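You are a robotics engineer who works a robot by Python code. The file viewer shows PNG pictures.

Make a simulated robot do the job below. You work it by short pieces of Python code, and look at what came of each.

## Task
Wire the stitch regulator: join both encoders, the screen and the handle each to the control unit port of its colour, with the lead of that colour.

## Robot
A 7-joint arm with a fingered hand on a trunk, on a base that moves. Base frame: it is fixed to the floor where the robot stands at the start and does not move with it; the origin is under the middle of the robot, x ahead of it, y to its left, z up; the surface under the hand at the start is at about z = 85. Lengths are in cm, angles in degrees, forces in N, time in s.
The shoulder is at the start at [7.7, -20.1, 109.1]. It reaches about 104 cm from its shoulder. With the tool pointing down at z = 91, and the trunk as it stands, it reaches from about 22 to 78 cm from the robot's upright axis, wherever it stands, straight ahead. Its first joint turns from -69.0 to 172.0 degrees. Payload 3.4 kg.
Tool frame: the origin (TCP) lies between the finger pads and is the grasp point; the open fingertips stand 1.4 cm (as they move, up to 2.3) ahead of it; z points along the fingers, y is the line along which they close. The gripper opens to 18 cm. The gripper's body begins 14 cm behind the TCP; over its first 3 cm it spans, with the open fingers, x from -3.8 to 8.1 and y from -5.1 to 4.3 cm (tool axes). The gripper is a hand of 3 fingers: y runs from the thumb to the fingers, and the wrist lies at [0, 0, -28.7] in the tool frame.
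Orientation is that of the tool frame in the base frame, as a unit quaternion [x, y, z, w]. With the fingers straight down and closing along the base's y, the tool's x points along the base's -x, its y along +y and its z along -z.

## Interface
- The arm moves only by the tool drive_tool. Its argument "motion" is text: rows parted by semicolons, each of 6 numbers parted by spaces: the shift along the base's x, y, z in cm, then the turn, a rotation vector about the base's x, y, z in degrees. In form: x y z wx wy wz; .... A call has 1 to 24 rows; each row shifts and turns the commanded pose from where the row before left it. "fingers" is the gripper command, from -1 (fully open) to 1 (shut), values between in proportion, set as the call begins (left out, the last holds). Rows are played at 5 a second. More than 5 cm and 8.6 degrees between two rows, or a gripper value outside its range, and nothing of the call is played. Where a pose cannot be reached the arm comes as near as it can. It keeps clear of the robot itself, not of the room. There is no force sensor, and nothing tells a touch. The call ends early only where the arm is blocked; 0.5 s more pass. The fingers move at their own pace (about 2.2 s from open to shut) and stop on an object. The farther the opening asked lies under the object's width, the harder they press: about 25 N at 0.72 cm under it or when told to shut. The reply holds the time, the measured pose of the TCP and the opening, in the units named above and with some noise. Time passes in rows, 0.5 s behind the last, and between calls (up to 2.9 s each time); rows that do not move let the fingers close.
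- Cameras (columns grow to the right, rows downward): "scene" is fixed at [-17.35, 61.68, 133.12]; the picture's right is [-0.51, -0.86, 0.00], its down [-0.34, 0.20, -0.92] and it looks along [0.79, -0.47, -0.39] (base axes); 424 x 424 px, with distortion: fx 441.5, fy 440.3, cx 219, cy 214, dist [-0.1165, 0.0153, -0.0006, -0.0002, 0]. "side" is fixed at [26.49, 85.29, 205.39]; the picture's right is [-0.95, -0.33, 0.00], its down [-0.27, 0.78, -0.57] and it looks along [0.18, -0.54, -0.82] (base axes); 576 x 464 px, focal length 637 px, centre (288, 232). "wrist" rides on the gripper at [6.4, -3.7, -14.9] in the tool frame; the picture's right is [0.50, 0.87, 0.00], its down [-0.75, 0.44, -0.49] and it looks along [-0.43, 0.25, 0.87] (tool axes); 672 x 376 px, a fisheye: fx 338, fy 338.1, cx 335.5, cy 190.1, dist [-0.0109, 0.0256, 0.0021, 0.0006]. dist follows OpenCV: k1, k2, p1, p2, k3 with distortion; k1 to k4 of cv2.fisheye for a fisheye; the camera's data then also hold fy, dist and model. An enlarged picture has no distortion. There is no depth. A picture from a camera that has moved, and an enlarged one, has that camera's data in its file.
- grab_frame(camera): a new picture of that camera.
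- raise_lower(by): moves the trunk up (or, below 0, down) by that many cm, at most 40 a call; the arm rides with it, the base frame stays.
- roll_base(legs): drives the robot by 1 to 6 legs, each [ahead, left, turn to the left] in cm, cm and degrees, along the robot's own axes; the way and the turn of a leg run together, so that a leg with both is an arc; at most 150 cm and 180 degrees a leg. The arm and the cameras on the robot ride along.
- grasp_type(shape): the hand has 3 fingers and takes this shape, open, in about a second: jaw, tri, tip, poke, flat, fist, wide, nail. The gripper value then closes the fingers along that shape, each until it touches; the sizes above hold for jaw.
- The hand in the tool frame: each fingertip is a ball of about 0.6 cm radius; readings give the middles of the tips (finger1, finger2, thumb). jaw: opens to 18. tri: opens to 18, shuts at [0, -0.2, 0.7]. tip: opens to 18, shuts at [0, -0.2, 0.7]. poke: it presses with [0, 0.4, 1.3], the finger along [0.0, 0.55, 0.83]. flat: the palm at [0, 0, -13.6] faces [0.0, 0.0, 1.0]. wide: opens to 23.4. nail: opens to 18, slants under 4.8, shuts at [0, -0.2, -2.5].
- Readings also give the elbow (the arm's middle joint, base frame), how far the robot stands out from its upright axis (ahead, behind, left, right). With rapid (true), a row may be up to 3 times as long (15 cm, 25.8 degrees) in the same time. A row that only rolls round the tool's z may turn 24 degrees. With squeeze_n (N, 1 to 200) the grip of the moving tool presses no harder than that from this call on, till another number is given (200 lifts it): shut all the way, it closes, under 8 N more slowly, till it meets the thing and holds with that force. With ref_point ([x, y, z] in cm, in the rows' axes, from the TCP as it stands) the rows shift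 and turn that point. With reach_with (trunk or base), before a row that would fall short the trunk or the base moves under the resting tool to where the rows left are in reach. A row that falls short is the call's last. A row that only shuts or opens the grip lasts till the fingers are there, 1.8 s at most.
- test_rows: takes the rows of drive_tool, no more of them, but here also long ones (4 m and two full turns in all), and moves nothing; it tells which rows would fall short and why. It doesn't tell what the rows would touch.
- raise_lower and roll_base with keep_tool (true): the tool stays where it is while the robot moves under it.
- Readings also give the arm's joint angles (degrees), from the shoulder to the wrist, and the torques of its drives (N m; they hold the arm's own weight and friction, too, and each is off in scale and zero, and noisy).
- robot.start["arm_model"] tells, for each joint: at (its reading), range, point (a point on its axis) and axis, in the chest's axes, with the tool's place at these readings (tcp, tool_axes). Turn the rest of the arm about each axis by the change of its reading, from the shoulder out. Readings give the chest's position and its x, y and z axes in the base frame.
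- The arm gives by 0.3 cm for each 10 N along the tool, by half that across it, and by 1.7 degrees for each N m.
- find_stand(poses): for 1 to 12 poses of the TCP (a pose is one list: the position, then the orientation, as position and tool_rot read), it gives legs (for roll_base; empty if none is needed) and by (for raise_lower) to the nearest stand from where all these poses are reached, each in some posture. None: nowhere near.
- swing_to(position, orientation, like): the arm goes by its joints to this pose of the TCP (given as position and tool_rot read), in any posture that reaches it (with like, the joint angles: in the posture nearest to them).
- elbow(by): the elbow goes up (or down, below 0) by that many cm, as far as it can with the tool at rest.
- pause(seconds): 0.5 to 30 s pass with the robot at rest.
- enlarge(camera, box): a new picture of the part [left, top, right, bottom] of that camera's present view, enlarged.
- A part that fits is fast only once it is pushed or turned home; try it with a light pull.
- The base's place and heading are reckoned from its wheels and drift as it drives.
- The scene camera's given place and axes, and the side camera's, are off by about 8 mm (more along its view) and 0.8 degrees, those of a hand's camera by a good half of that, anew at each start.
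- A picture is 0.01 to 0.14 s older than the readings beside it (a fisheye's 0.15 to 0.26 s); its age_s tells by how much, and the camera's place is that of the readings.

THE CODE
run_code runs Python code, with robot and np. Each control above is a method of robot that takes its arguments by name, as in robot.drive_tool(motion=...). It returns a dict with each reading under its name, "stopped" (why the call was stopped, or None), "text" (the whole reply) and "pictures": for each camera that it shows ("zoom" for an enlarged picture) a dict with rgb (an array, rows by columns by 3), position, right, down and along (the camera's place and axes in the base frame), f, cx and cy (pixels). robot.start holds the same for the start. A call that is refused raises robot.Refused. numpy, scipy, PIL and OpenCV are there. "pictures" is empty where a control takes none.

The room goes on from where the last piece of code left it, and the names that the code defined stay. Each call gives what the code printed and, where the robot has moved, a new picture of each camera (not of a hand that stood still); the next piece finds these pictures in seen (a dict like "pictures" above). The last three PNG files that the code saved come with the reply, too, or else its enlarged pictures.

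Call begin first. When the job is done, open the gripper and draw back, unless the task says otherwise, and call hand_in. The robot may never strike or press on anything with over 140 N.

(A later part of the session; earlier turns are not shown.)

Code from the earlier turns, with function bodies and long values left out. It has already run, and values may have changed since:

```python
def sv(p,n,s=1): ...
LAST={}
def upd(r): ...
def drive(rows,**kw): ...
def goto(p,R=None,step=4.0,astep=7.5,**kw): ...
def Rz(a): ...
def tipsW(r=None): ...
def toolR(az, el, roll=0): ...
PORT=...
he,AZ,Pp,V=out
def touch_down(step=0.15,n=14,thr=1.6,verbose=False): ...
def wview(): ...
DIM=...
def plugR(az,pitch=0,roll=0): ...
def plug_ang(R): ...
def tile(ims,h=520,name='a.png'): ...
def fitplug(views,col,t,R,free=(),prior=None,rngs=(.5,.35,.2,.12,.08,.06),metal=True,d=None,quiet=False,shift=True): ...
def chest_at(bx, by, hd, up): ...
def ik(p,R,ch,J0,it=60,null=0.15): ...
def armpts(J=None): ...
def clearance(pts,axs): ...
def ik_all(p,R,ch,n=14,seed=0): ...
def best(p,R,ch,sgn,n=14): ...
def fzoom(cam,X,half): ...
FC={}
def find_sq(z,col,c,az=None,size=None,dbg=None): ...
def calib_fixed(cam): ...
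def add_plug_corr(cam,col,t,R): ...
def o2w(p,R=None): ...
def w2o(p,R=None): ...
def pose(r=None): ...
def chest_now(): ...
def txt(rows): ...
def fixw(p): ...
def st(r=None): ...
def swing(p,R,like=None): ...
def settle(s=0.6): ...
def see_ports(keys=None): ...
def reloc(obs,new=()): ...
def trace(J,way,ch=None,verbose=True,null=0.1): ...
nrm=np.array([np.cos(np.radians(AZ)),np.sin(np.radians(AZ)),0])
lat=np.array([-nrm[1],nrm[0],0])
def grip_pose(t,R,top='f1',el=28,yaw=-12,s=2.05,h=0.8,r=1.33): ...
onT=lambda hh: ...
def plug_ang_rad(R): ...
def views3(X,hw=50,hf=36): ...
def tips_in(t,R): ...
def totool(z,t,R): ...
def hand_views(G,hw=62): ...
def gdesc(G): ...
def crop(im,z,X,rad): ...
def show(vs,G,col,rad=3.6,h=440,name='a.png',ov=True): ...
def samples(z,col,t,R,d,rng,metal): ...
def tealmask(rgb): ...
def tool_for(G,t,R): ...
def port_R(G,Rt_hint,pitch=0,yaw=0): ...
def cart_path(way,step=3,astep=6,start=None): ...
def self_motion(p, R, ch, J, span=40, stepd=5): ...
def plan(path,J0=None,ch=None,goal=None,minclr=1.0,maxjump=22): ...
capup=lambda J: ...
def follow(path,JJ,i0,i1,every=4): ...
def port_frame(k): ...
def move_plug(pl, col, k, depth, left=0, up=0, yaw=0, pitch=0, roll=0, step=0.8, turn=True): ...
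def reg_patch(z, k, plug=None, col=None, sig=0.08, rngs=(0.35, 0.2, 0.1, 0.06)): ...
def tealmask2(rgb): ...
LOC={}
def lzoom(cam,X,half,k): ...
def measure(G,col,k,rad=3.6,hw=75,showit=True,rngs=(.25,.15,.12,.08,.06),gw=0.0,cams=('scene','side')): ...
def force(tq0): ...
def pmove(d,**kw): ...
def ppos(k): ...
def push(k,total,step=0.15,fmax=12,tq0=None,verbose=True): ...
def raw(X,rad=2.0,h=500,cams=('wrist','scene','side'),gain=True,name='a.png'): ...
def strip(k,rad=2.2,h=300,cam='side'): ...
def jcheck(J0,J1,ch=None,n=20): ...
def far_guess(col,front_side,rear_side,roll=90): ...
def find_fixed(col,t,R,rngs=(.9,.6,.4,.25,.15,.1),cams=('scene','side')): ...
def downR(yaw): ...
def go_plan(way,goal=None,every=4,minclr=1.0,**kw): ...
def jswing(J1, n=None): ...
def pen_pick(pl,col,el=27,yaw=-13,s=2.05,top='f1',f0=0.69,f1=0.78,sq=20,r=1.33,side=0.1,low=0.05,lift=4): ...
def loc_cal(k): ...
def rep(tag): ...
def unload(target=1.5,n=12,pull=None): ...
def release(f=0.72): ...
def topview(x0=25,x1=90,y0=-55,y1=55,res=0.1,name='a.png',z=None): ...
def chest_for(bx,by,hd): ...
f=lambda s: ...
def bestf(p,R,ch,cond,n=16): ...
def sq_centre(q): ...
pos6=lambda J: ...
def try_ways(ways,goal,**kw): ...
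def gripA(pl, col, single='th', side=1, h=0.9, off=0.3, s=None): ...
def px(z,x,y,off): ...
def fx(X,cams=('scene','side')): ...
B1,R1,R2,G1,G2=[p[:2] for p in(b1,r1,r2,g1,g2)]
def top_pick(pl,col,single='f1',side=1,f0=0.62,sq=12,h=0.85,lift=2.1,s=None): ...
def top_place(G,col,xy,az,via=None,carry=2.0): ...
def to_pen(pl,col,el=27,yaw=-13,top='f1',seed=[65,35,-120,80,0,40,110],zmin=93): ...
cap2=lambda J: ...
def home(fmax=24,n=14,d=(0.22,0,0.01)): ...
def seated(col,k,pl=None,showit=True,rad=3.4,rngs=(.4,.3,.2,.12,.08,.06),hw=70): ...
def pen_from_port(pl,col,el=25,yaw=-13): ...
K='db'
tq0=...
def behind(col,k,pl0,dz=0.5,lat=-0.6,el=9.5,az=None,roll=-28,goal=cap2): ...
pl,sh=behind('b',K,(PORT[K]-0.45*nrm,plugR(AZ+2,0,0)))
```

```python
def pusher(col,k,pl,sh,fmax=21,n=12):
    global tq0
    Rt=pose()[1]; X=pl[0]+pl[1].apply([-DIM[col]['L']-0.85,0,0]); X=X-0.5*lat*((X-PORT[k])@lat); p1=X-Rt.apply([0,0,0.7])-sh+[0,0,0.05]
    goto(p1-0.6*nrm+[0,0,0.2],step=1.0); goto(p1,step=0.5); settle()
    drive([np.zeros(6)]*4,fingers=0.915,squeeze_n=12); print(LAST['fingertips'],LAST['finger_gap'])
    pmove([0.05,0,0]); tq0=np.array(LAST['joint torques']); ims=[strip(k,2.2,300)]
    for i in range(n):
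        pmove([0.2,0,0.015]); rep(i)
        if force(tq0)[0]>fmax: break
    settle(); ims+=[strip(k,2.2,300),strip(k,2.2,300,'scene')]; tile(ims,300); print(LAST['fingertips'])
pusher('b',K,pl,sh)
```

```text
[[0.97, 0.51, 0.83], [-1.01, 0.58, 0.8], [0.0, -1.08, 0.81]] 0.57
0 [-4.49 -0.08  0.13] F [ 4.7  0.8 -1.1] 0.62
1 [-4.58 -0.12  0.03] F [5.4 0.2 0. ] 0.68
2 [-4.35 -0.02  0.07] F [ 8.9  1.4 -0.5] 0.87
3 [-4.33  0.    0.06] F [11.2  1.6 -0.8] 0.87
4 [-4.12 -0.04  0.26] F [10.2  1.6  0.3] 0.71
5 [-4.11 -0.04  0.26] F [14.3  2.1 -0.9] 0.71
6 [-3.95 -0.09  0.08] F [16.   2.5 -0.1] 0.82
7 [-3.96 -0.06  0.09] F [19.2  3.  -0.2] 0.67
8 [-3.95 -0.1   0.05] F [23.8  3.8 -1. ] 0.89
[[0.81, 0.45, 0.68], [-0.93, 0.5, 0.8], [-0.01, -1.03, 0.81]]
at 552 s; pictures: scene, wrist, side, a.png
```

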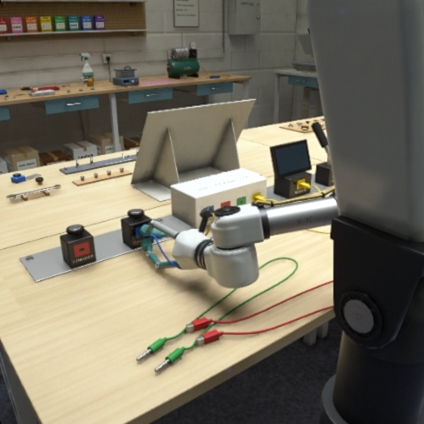

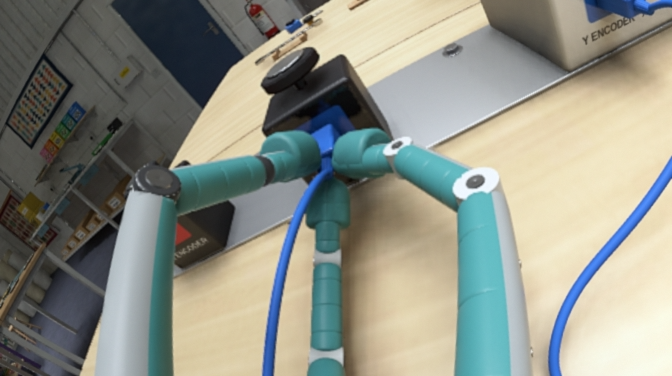

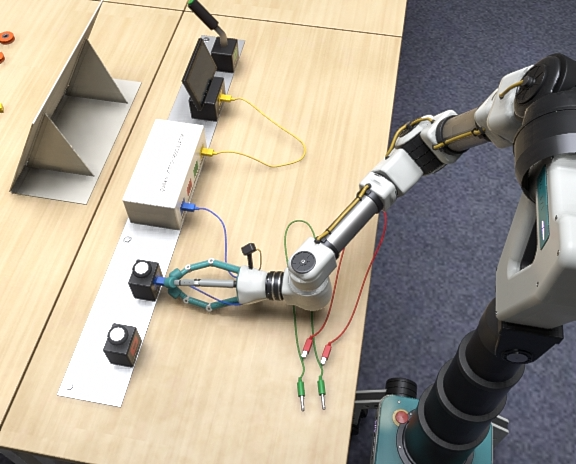

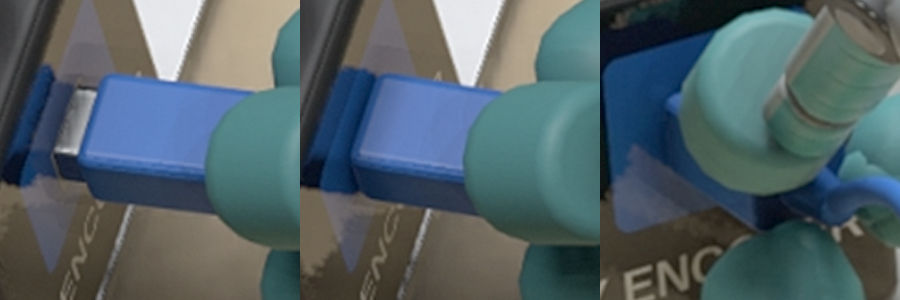

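```python
def finish_pusher(col,k,lat_=-1):
    for i in range(12):
        pmove([-0.22,0,0])
        if force(tq0)[0]<-3: break
    rep('pulled'); pmove([0.15,0,0])
    drive([np.zeros(6),[0,0,.1,0,0,0],[0,0,.15,0,0,0]],fingers=0.66)
    for i in range(2): pmove([-0.9,0.2*lat_,0.1])
    pmove([-0.6,0.4*lat_,0.4]); st(); return seated(col,k)
pl,sh=finish_pusher('b',K)
```

```text
pulled [-5.1   0.02  0.24] F [-3.2 -0.6  0.8] 0.65
t 563.9 pos [66.55 28.72 90.76] az/el/roll [11.3, 9.7, -27.9] gap 2.99 J [20, 34, -66, 106, 129, 58, 64] clr 5.3 
db shoulder (in,left,up) [ 0.06 -0.01  0.01] y/p/r [-0.9 -0.3 -2.4] n [55, 49, 133] reg [ 0.05 -0.02  0.  ]
at 564 s; pictures: scene, wrist, side, a.png
```

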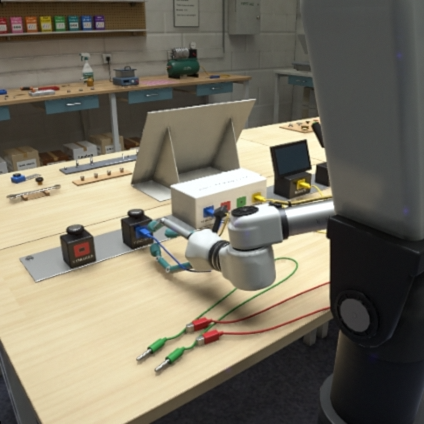

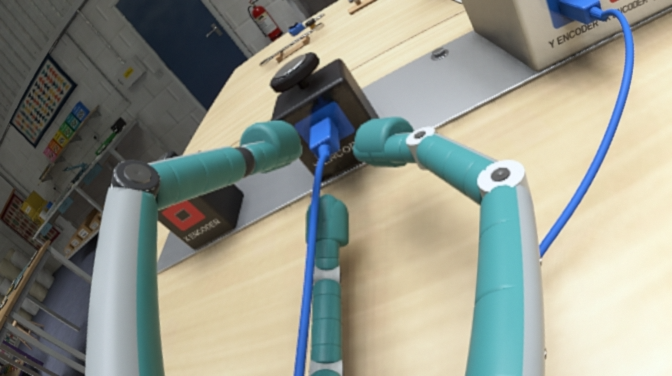

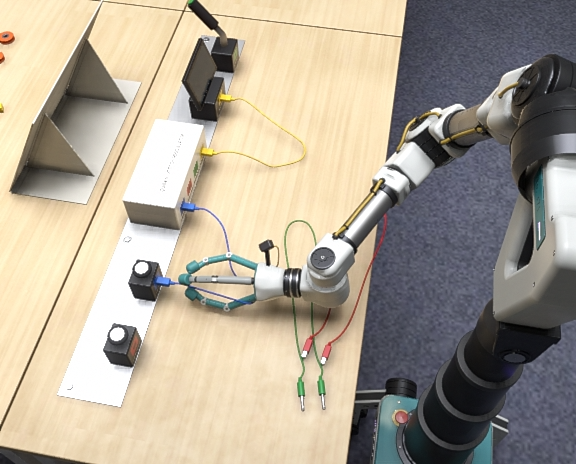

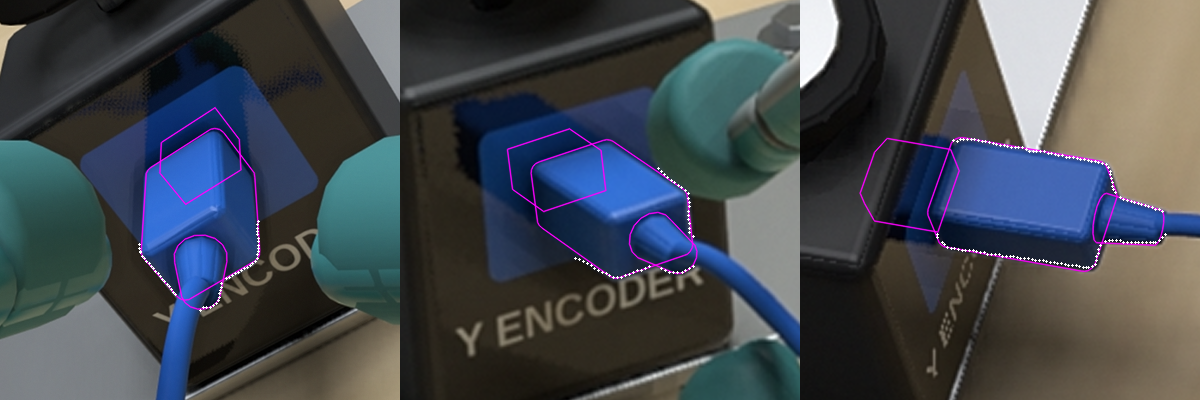

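```python
for i in range(4): pmove([-0.3,-1.1,0.05])
settle(); a=wview()['rgb']
drive([np.r_[Rz(AZ).apply([-0.3,-0.3,1.5]),0,0,0]]*2); b=wview()['rgb']
drive([np.r_[Rz(AZ).apply([-0.5,0,2.0]),0,0,0]]*2); st()
tile([a,b],300)
```

```text
t 570.0 pos [64.44 23.29 97.92] az/el/roll [11.3, 9.7, -27.8] gap 3.04 J [21, 46, -64, 122, 137, 62, 60] clr 12.8
at 570 s; pictures: scene, wrist, side, a.png
```

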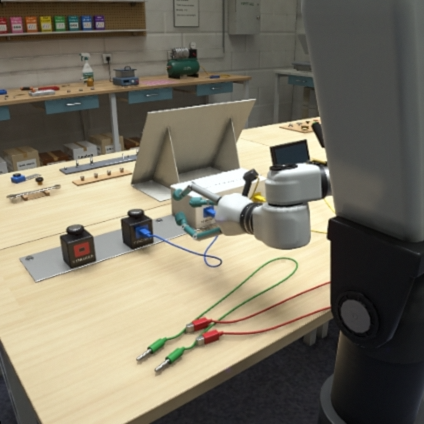

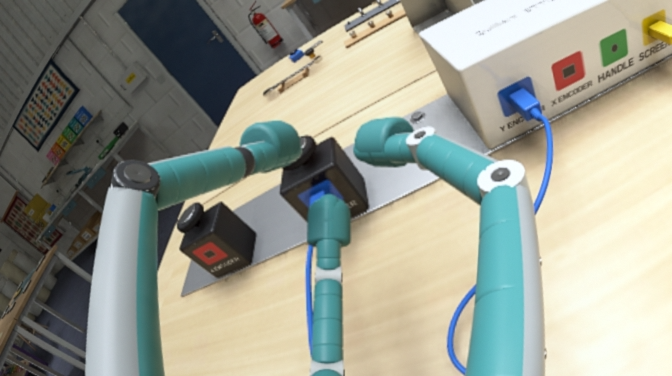

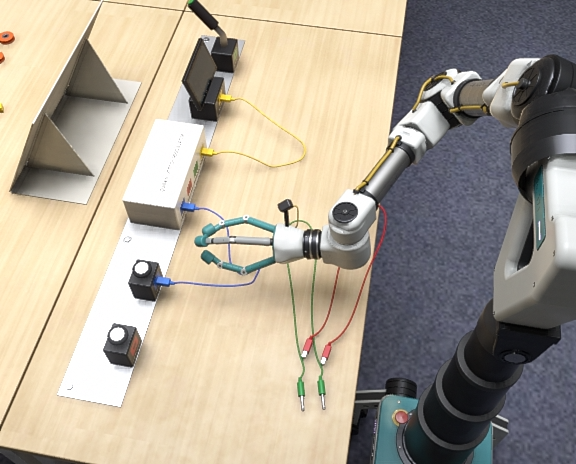

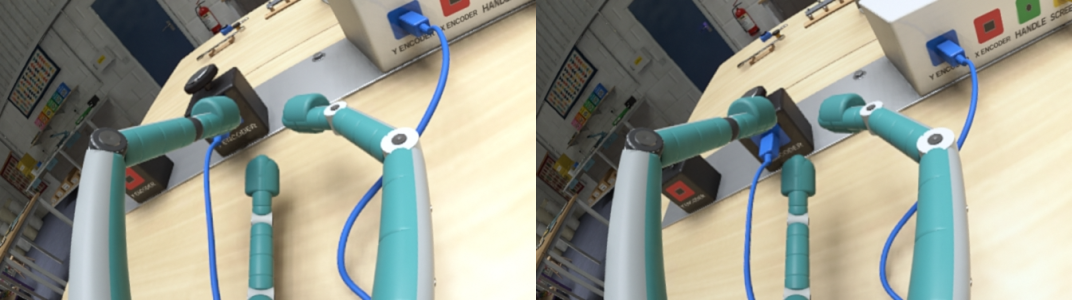

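```python
def to_pen_high(xy,az,z=97):
    p0=pose()[0]; p1=np.r_[xy,z]
    ways=[[(p0*.65+p1*.35+[0,0,dz],toolR(45,e,-45)),(p0*.3+p1*.7+[0,0,dz],toolR(80,e,-85)),(p1,toolR(az,25,-120))] for dz,e in[(0,-4),(0,-10),(-2,0)]]
    w=try_ways(ways,pos6); return bool(w and go_plan(w,goal=pos6,every=6))
def to_down(pl,col,single,side=1,seed=[77,13,-98,86,-102,79,100],dz=11,zmin=92):
    gp,gR=gripA(pl,col,single,side); J1,e,m,_,_=ik(gp+[0,0,dz],gR,chest_now(),seed,40,0.03); print(np.round(J1),round(e,2),round(m)); o=jcheck(LAST['joint angles'],J1)
    if e>0.1 or m<5 or o[:,2].min()<zmin or o[:,3].max()>-7: print('not safe'); return False
    jswing(J1); return True
for sg in('th','f1','f2'):
    gp,gR=gripA(R1,'r',sg); print(sg,bestf(gp,gR,chest_now(),lambda J:J[5]>0))
ok=to_pen_high([46,36],105)
```

```text
th (37, 25.7, [65, 27, -98, 105, -117, 78, -88])
f1 (23, 25.7, [59, 28, -91, 105, -121, 83, 149])
f2 (39, 25.7, [69, 26, -103, 105, -115, 75, 34])
cost 25 margin 23 clr 3.1 end 13.4 endJ [68, 51, -118, 99, -10, 33, 114]
cost 25 margin 23 clr 3.1 end 13.4 endJ [68, 51, -118, 99, -10, 33, 114]
t 577.9 pos [45.95 35.9  96.99] az/el/roll [105.0, 24.7, -120.0] gap 3.04 J [67, 52, -117, 100, -12, 32, 114] clr 13.5
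at 578 s; pictures: scene, wrist, side
```

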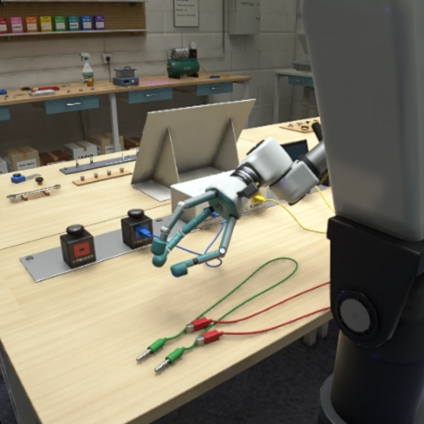

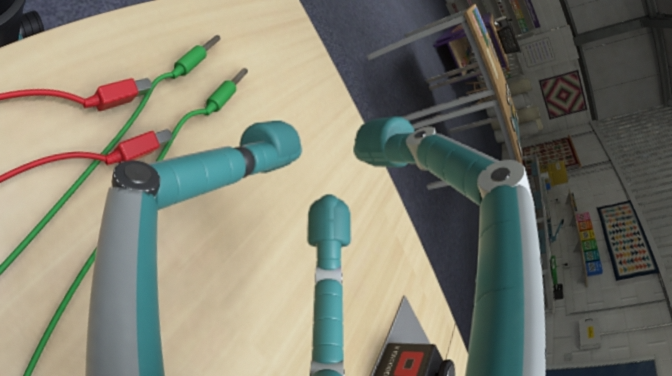

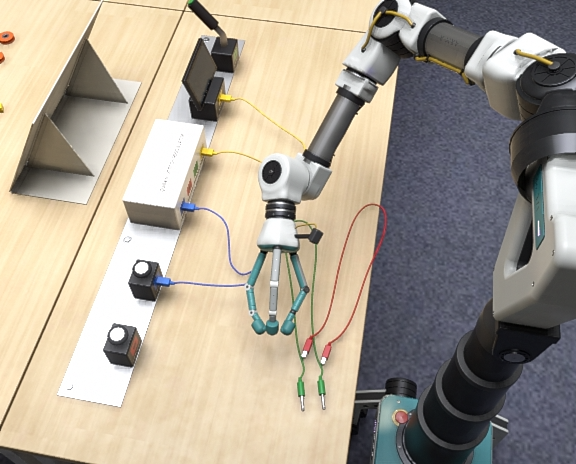

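```python
TZ=85.08
if to_down(R1,'r','f2',seed=[75,28,-103,110,-110,78,34]): G=top_pick(R1,'r','f2',h=1.12,f0=0.64,lift=2.8)
```

```text
[  81.   27. -101.  113. -104.   80.   37.] 0.0 31
tcp zmin 97.1, tcp nearest to faces -27.1, wrist -24.0 (z 110), clr 13.4
t 583.9 pos [40.24 33.3  97.74] az/el/roll [178.9, 89.7, 119.9] gap 3.07 J [80, 27, -100, 114, -104, 80, 38] clr 36.9 
plug [39.9  34.56 85.86] az/pitch/roll [88.5 -0.  88.5] n [221, 197, 179] med 0.0082 {} sh [0.   0.3  0.17]
t 589.2 pos [40.17 33.18 86.86] az/el/roll [-8.5, 89.7, -66.9] gap 3.29 J [71, 25, -106, 106, -115, 73, 36] clr 26.1 
[[-3.33, 0.29, 1.49], [-1.35, 0.36, -1.98], [0.67, 0.34, 1.4]]
[[0.47, 0.02, 0.46], [-1.27, 0.78, 0.65], [-0.04, -0.79, 0.46]] 1.39
plug [-1.36 -0.88  0.89] az/pitch/roll [-127.1    0.3  -96. ] n [76, 79, 128] med 0.0103 {} sh [0.   0.09 0.1 ]
in hand: origin [-1.36 -0.88  0.89] axis [-0.6  -0.8   0.01] off-axis 89.7 tips in plug [[-1.73, 0.3, 1.02], [-1.38, 0.23, -1.01], [-0.9, 0.29, 1.08]]
[95.5 -0.4 83.8]
at 593 s; pictures: scene, wrist, side, a.png
```

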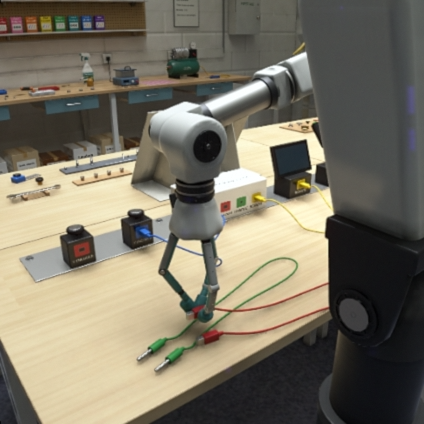

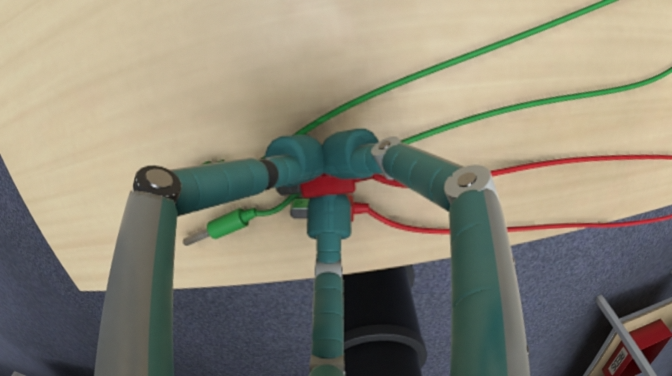

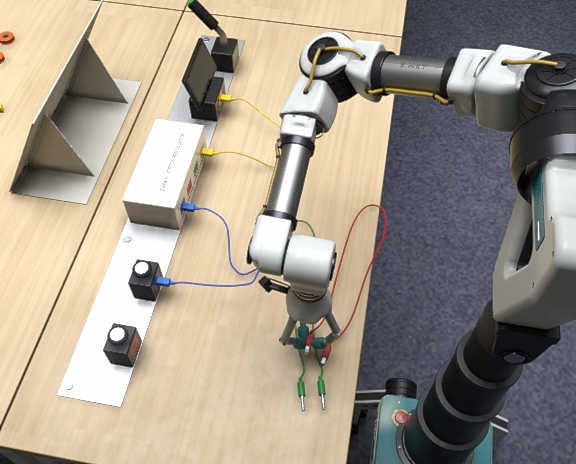

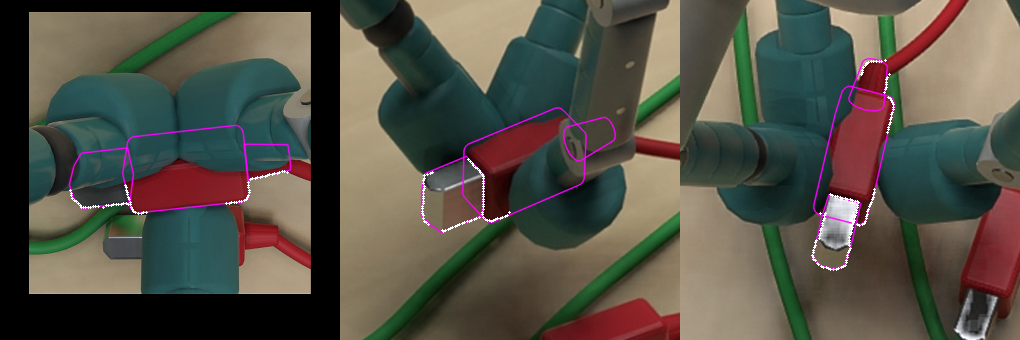

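```python
R1=top_place(G,'r',[38.6,23.0],90,carry=2.5)
goto(pose()[0]+[2,12,5]); topview(22,80,-25,55,0.1,'b.png')
```

```text
t 595.3 pos [39.29 21.42 89.2 ] az/el/roll [174.1, 83.8, 121.0] gap 1.25 J [73, 45, -106, 114, -108, 71, 28] clr 27.4 
plug [38.19 23.34 85.81] az/pitch/roll [92.1 -0.  88.8] n [189, 207, 180] med 0.0064 {} sh [0.   0.19 0.06]
at 602 s; pictures: scene, wrist, side, a.png, b.png
```

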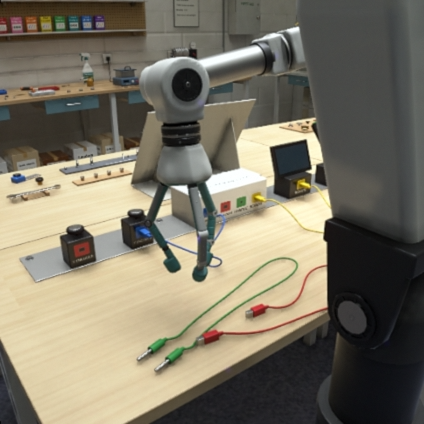

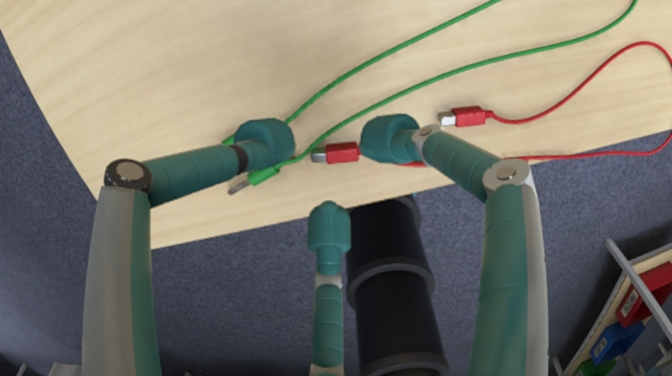

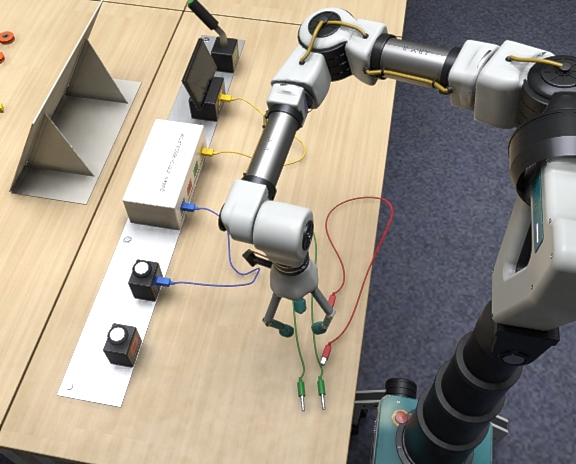

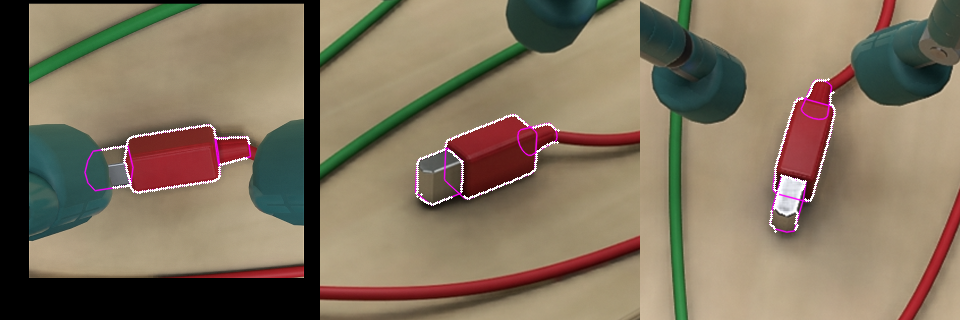

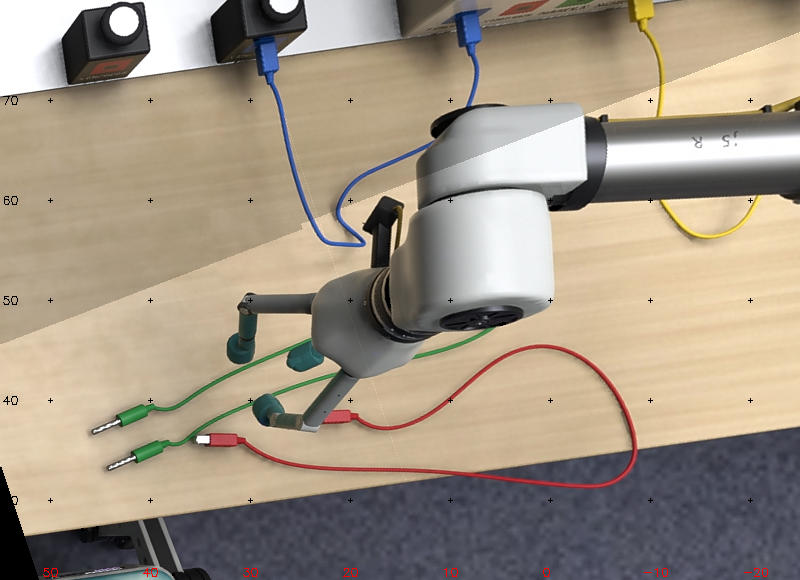

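```python
gp,gR=grip_pose(*G1,top='th',el=33,yaw=4,s=2.0)
ch=chest_now()
print('pick',bestf(gp,gR,ch,lambda J:J[5]>0,24),bestf(gp,gR,ch,lambda J:J[5]<0,24))
for b in [(12.7,-21,8),(14,-30,8),(15.5,-40,8),(10,-30,8)]:
    c_=chest_for(*b); print(b)
    for k in('dg','cg'): print('  ',k,bestf(PORT[k]-4*nrm,toolR(12,30,0),c_,lambda J:J[5]>0),bestf(PORT[k]-4*nrm,toolR(12,30,0),c_,lambda J:J[5]<0))
```

```text
pick (44, 6.3, [52, 39, -103, 87, -44, 38, -108]) (39, 11.1, [61, 39, -104, 105, 122, -31, 100])
(12.7, -21, 8)
   dg None (42, 8.2, [51, 60, -105, 93, -37, -38, -54])
   cg (6, 12.5, [29, 8, -59, 89, 158, 65, 64]) (33, 7.5, [42, 10, -95, 80, -20, -69, -81])
(14, -30, 8)
   dg None (42, 7.8, [51, 51, -105, 97, -29, -49, -63])
   cg (14, 12.5, [29, -6, -57, 76, 150, 64, 63]) (20, 7.6, [48, -3, -103, 67, -12, -71, -75])
(15.5, -40, 8)
   dg None (44, 7.6, [49, 40, -103, 97, -23, -59, -70])
   cg (0, 12.5, [33, -23, -56, 54, 142, 60, 69]) (1, 7.7, [51, -22, -114, 45, -1, -65, -69])
(10, -30, 8)
   dg None (42, 7.8, [54, 49, -105, 91, -27, -44, -63])
   cg (13, 12.5, [32, -8, -54, 70, 151, 59, 62]) (18, 7.8, [57, -5, -115, 63, -1, -66, -66])
at 602 s; pictures: none, as the robot has not moved
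```

```python
pl=to_pen(G1,'g',el=33,yaw=4,top='th',seed=[60,42,-105,98,-50,38,-104],zmin=92)
if pl: G1=pl
```

```text
[  61.   45. -101.  101.  -51.   40.  -90.] 1.2809491335957507e-14 42.594444872390056
tcp zmin 98.4, tcp nearest to faces -32.2, wrist -25.2 (z 114), clr 18.1
t 609.3 pos [38.88 41.27 98.86] az/el/roll [117.4, 32.9, 0.2] gap 3.79 J [59, 45, -98, 101, -54, 41, -88] clr 18.3 
cost 1 margin 46 clr 10.7 end 10.7 endJ [51, 42, -97, 92, -52, 41, -98]
t 610.6 pos [38.84 41.17 91.31] az/el/roll [117.4, 32.8, 0.2] gap 3.79 J [51, 42, -96, 92, -53, 41, -97] clr 10.9 
plug [37.89 43.21 85.78] az/pitch/roll [113.3   0.    5.1] n [222, 168, 186] med 0.0056 {} sh [0.   0.13 0.09]
at 612 s; pictures: scene, wrist, side, a.png
```

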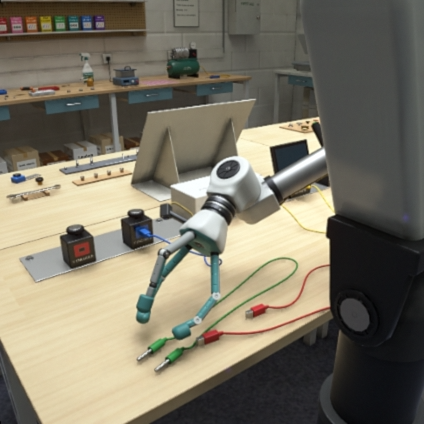

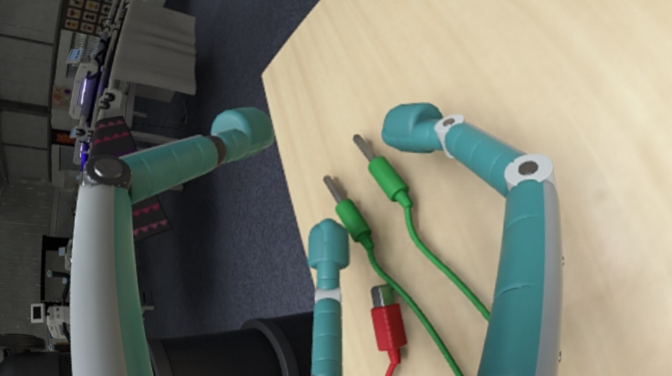

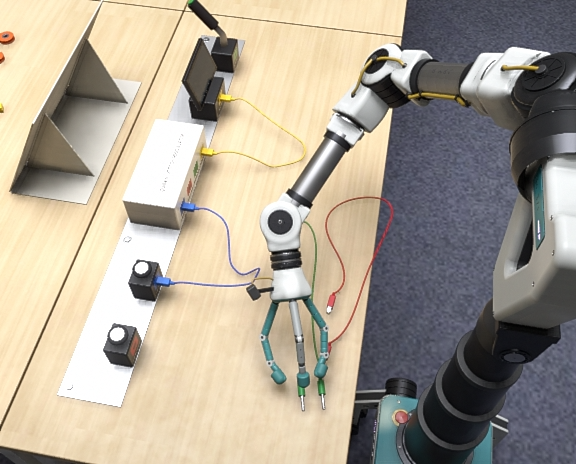

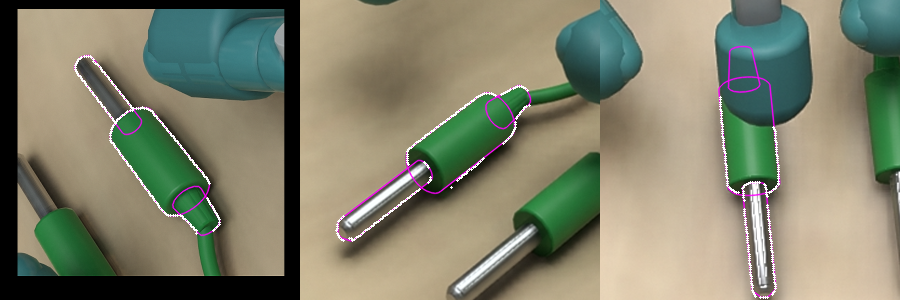

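```python
def green_pick(pl,el=33,yaw=3,s=2.0,g=0.935,top='th'):
    global TZ
    TZ=pl[0][2]-0.69
    gp,gR=grip_pose(*pl,top=top,el=el,yaw=yaw,s=s,r=1.3)
    drive([np.zeros(6)]*3,fingers=0.68,squeeze_n=200)
    goto(gp+[0,0,2],gR,step=1.5,astep=3); goto(gp+[0,0,0.55],gR,step=0.8); settle(); st(); print(np.round(Rz(plug_ang(pl[1])[0]).inv().apply(tipsW()-pl[0]),2).tolist())
    drive([np.zeros(6)]*2,fingers=0.77); print('touch',touch_down(step=0.12,n=9,thr=1.5),tipsW()[:,2]-TZ)
    drive([[0,0,-0.04,0,0,0]]*3+[np.zeros(6)]*2,fingers=g); print(LAST['fingertips'],LAST['finger_gap'],tipsW()[:,2]-TZ)
    t_,R_=pose(); G=(R_.inv().apply(pl[0]-t_),R_.inv()*pl[1]); TZ=85.05
    drive([[0,0,0.6,0,0,0]]*3+[[0,0,1,0,0,0]]*2); st()
    vs,T_=hand_views(G,75); G=fitplug(vs,'g',*G,rngs=(.6,.45,.3,.2,.12,.08,.06))[:2]; a=plug_ang(T_[1]*G[1]); print(a,G[0],G[1].apply([1,0,0]))
    print('tips',np.round(plugR(a[0],a[1],0).inv().apply(T_[1].apply(np.array(LAST['fingertips'])-G[0])),2).tolist()); show(vs,G,'g',rad=4.2,h=400)
    return G
G=green_pick(G1)
```

```text
t 616.0 pos [38.92 41.11 87.47] az/el/roll [116.2, 33.0, -0.2] gap 2.92 J [46, 40, -95, 88, -52, 40, -102] clr 7.0 
[[-2.19, -1.89, 0.51], [-2.32, 1.64, 0.49], [-0.62, 0.02, 3.03]]
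touch True [0.58 0.55 2.63]
[[0.87, -0.23, 0.55], [-0.97, -0.22, 0.66], [-0.02, -0.45, 0.55]] 0.86 [1.39 1.32 1.58]
t 624.6 pos [38.89 41.15 90.14] az/el/roll [116.3, 33.5, -0.1] gap 0.55 J [49, 42, -96, 92, -54, 40, -97] clr 10.0 
plug [ 0.03 -1.23  2.15] az/pitch/roll [-86.6  54.  164.4] n [9, 24, 105] med 0.006 {} sh [0.   0.56 0.66]
[114.3   2.6 -12.8] [ 0.03 -1.23  2.15] [ 0.04 -0.59  0.81]
tips [[-2.02, -0.79, -0.46], [-2.15, 0.73, -0.48], [-1.32, -0.06, 0.64]]
at 625 s; pictures: scene, wrist, side, a.png
```

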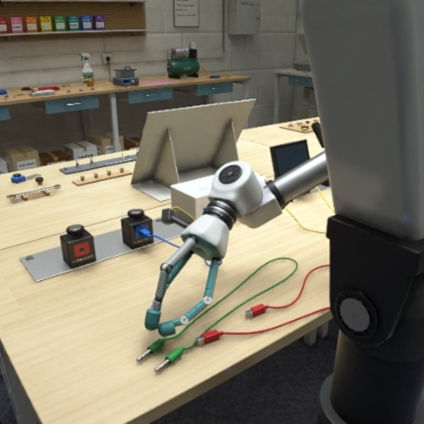

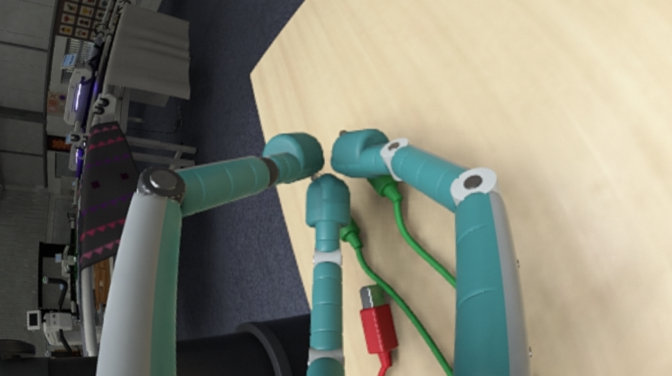

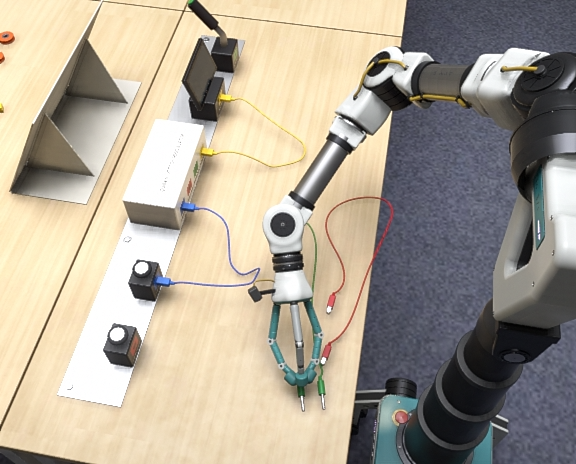

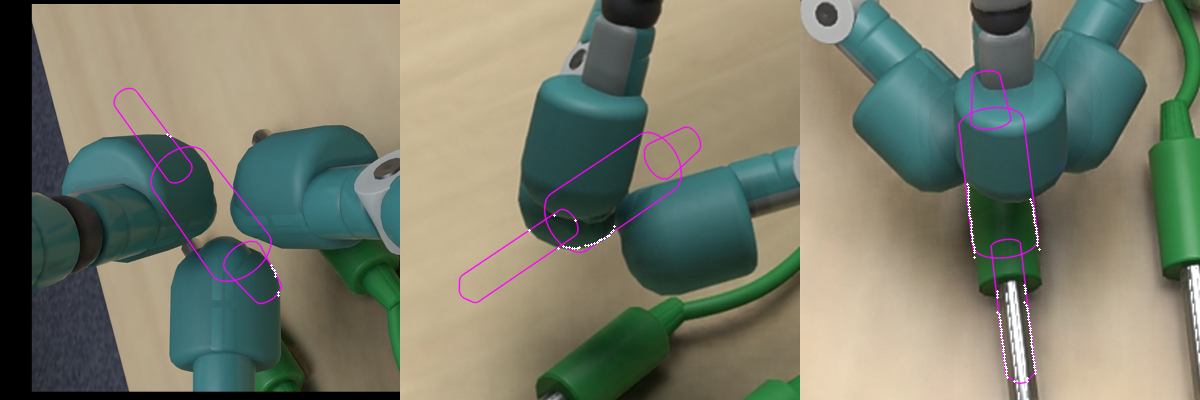

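```python
drive([[0,0,2,0,0,0]]*4,fingers=0.5)
G1,vs=find_fixed('g',*G1,rngs=(.6,.4,.25,.15,.1))
def green_top(pl,single='th',side=-1,sq=9,s=1.45):
    global TZ
    gp,gR=gripA(pl,'g',single,side,h=0.75,s=s)
    goto(gp+[0,0,5],gR,fingers=0.3,astep=8); settle()
    vs=views3(pl[0],70); vs[0]['ws']=1; vs[1]['ws']=vs[2]['ws']=0.05
    pl=fitplug(vs,'g',*pl,prior=onT(0.72))[:2]
    gp,gR=gripA(pl,'g',single,side,h=0.75,s=s,off=0.38)
    drive([np.zeros(6)]*3,fingers=0.61); goto(gp+[0,0,2],gR); goto(gp+[0,0,0.5],gR,step=0.8); settle(); st(); print(np.round(Rz(plug_ang(pl[1])[0]).inv().apply(tipsW()-pl[0]),2).tolist())
    print('touch',touch_down(step=0.12,n=9,thr=1.4),tipsW()[:,2]-TZ); drive([[0,0,0.1,0,0,0]])
    drive([np.zeros(6)]*6,fingers=1.0,squeeze_n=sq); print(LAST['fingertips'],LAST['finger_gap'],tipsW()[:,2]-TZ)
    t_,R_=pose(); G=(R_.inv().apply(pl[0]-t_),R_.inv()*pl[1])
    drive([[0,0,0.7,0,0,0]]*4)
    vs,T_=hand_views(G,85); G=fitplug(vs,'g',*G,rngs=(.7,.5,.3,.2,.12,.08,.06))[:2]; a=plug_ang(T_[1]*G[1]); print(a,G[0],G[1].apply([1,0,0]))
    print('tips',np.round(plugR(a[0],a[1],0).inv().apply(T_[1].apply(np.array(LAST['fingertips'])-G[0])),2).tolist()); show(vs,G,'g',rad=4.5,h=400)
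    return G
TZ=85.07
if to_down(G1,'g','th',side=-1,seed=[75,20,-100,100,-108,78,58]): G=green_top(G1)
```

```text
plug [37.89 43.38 85.8 ] az/pitch/roll [114.6  -0.   -2.4] n [147, 242] med 0.0048 {} sh [0.02 0.02]
[  80.   13. -100.  104. -102.   80.   77.] 0.0 35
tcp zmin 96.8, tcp nearest to faces -33.4, wrist -26.0 (z 114), clr 18.0
t 634.1 pos [38.52 42.29 97.54] az/el/roll [-65.0, 89.9, -89.4] gap 4.46 J [80, 12, -100, 104, -103, 81, 77] clr 36.6 
plug [37.93 43.42 85.79] az/pitch/roll [114.6   0.   -3.7] n [237, 107, 246] med 0.0044 {} sh [0.   0.13 0.08]
t 639.3 pos [38.05 41.9  86.99] az/el/roll [-151.1, 89.8, -175.7] gap 3.43 J [71, 11, -106, 97, -112, 74, 75] clr 26.0 
[[-3.43, 1.78, 0.35], [0.61, 1.74, 0.46], [-1.39, -1.89, 0.5]]
touch True [0.69 0.68 0.71]
[[0.54, 0.63, 0.5], [-0.68, 0.61, 0.47], [0.02, -1.49, 0.76]] 1.75 [0.86 0.89 0.6 ]
plug [-1.5  -0.55  0.54] az/pitch/roll [-179.1   -2.1 -168.7] n [129, 48, 139] med 0.0104 {} sh [0.   0.13 0.04]
[113.7   2.2  11.6] [-1.5  -0.55  0.54] [-1.   -0.02 -0.04]
tips [[-2.05, 1.11, 0.13], [-0.83, 1.1, 0.06], [-1.52, -0.96, -0.17]]
at 646 s; pictures: scene, wrist, side, a.png
```

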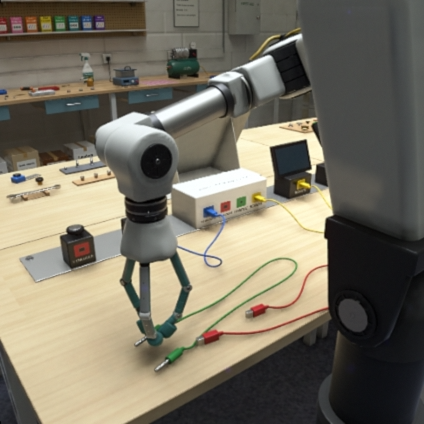

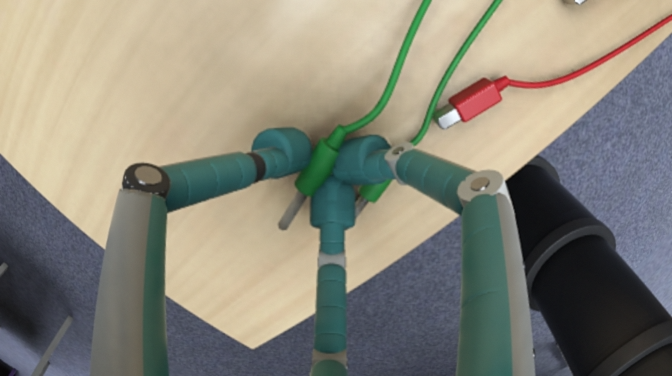

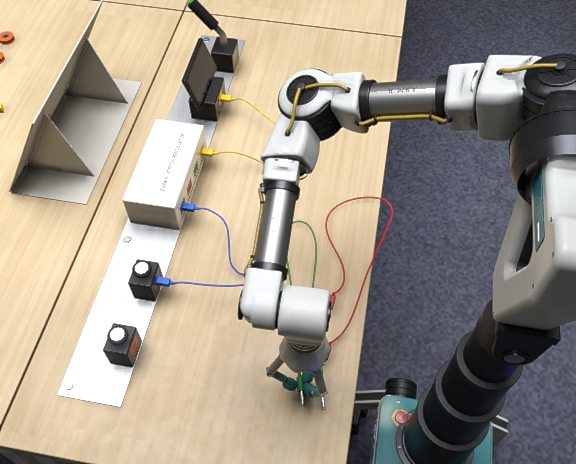

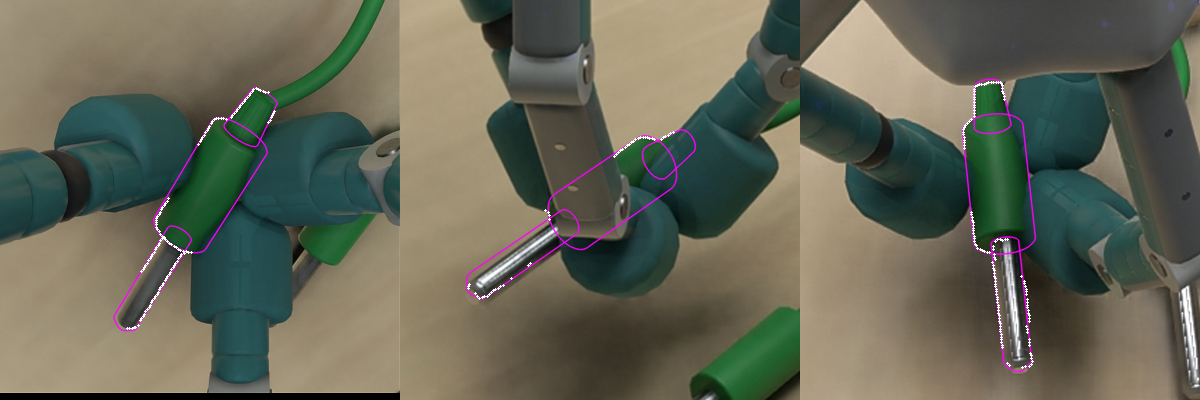

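```python
def gplace(G,t,az,pitch=0):
    t_,R_=pose(); a=plug_ang(R_*G[1]); return tool_for(G,np.array(t,float),plugR(az,pitch,a[2]))
p1,R1_=gplace(G,[50,32,93],55); goto(p1,R1_,step=1.5,astep=6); st()
r=upd(robot.roll_base(legs=[[0,-34,0]])); st(); print(r['robot x, y, heading'],r['stopped'])
```

```text
t 649.0 pos [48.68 30.95 93.66] az/el/roll [-138.7, 88.0, -104.8] gap 1.78 J [75, 30, -96, 99, -105, 80, 113] clr 32.8 
t 652.0 pos [53.35 -2.56 93.73] az/el/roll [-130.7, 87.8, -96.4] gap 1.78 J [75, 28, -96, 98, -105, 81, 114] clr 32.8 
[10.54, -5.41, 7.7] None
at 652 s; pictures: scene, wrist, side
```

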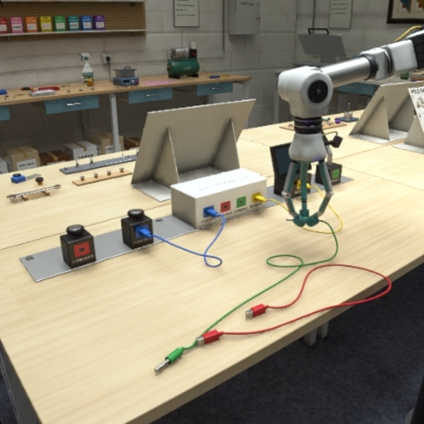

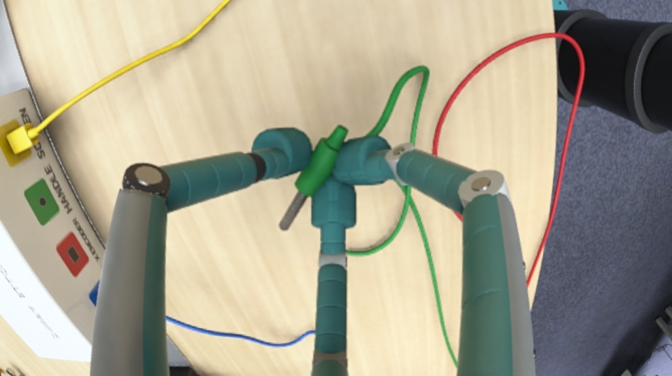

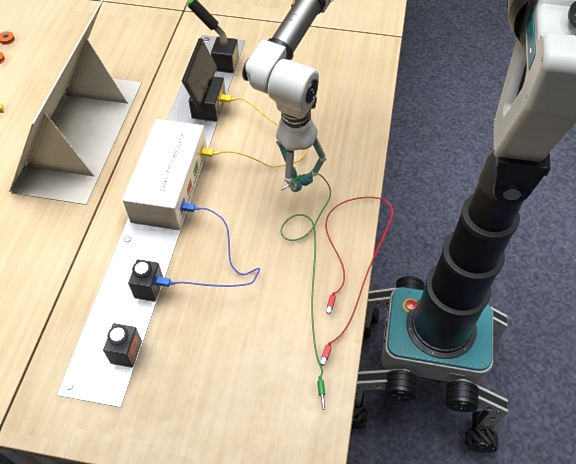

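```python
p1,R1_=gplace(G,[60,-4,94],22); goto(p1,R1_,step=1.5,astep=6); st()
r=upd(robot.roll_base(legs=[[1,-32,0]])); st(); print(r['robot x, y, heading'],r['stopped'])
```

```text
t 654.8 pos [58.33 -3.55 94.59] az/el/roll [-159.8, 87.8, -92.9] gap 1.78 J [74, 32, -92, 92, -103, 82, 137] clr 33.7 
t 658.3 pos [ 63.95 -35.7   94.43] az/el/roll [-166.0, 87.7, -99.1] gap 1.77 J [74, 31, -92, 92, -103, 82, 137] clr 33.7 
[16.54, -36.71, 7.5] None
at 658 s; pictures: scene, wrist, side
```

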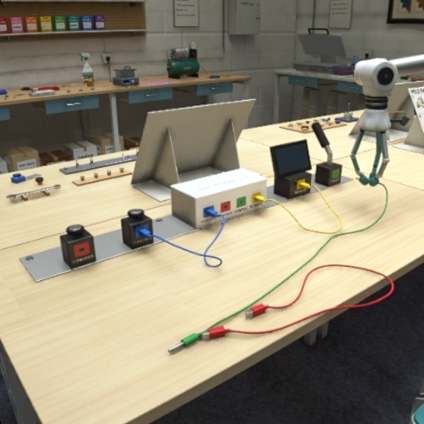

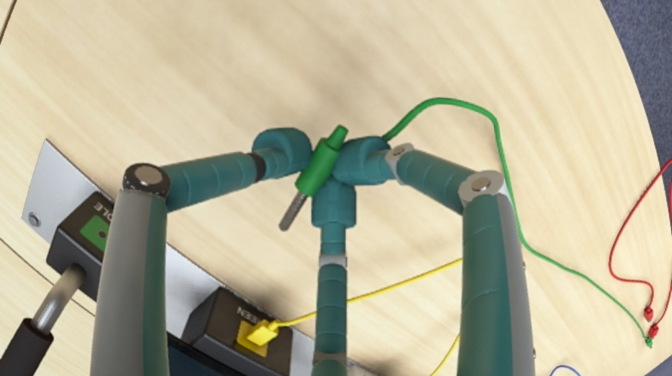

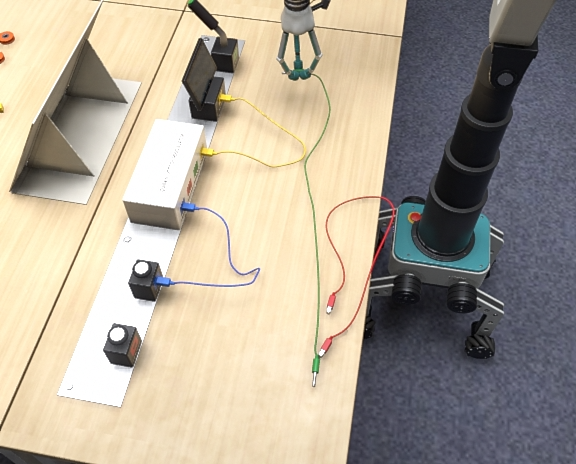

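```python
K='dg'
goto(*gplace(G,PORT[K]-13*nrm+[0,0,3.5],AZ+4),step=1.2,astep=5); st(); RO=[see_ports(['dg'])]
goto(*gplace(G,PORT[K]-10*nrm+[0,0,1.5],AZ),step=1.0,astep=5); st(); RO.append(see_ports(['dg']))
reloc(RO); loc_cal('dg')
for (cm,k),v in list(LOC.items()):
    d=PORT[k]-FC[cm]['position']; d/=np.linalg.norm(d); LOC[(cm,k)]=v-d*(v@d)
print(LOC.get(('scene','dg')),LOC.get(('side','dg')))
sv(np.zeros((8,8,3),np.uint8),'a.png')
```

```text
t 660.7 pos [ 69.81 -43.19  93.49] az/el/roll [174.0, 87.8, -109.1] gap 1.77 J [72, 38, -90, 86, -102, 80, 134] clr 32.7 
['dg'] t 664.0 pos [ 72.56 -41.38  91.71] az/el/roll [-173.0, 88.0, -91.8] gap 1.77 J [71, 34, -90, 78, -102, 78, 134] clr 30.8 
['dg'] reloc [-0.    0.49  0.01  0.01  0.01  0.41] rms 0.17
scene (array([ 0.75, -0.61, -0.3 ]), [24, 24, 24, 24], 0.022)
side (array([ 0.1 ,  0.11, -0.07]), [0, 0, 7, 8], 0.008)
[ 0.08  0.08 -0.01] None
at 665 s; pictures: scene, wrist, side, a.png
```

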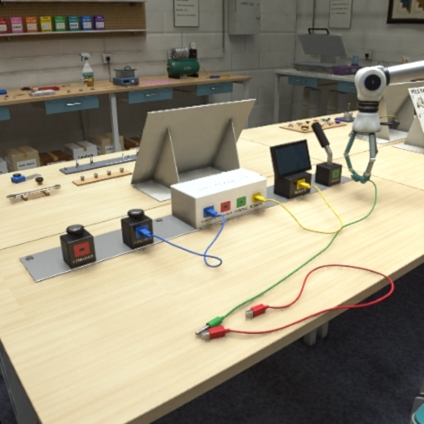

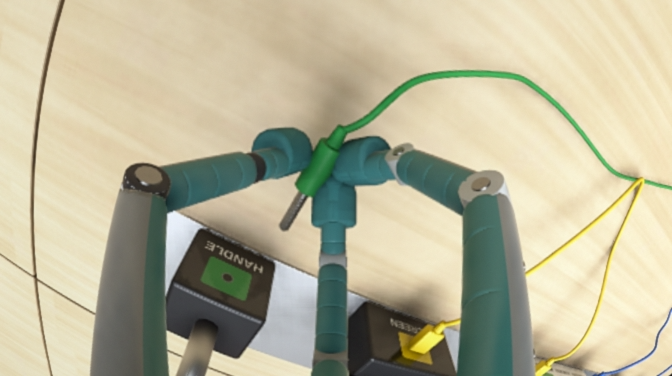

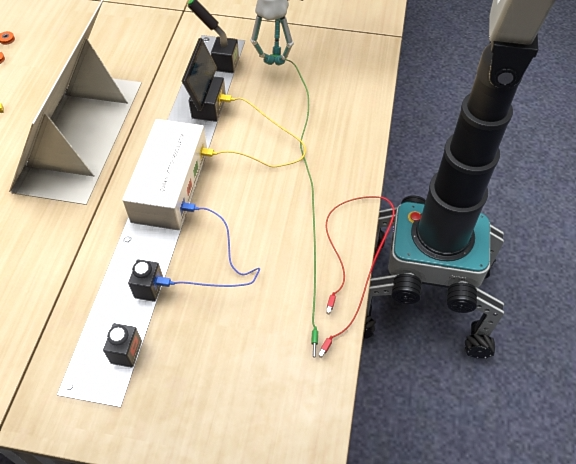

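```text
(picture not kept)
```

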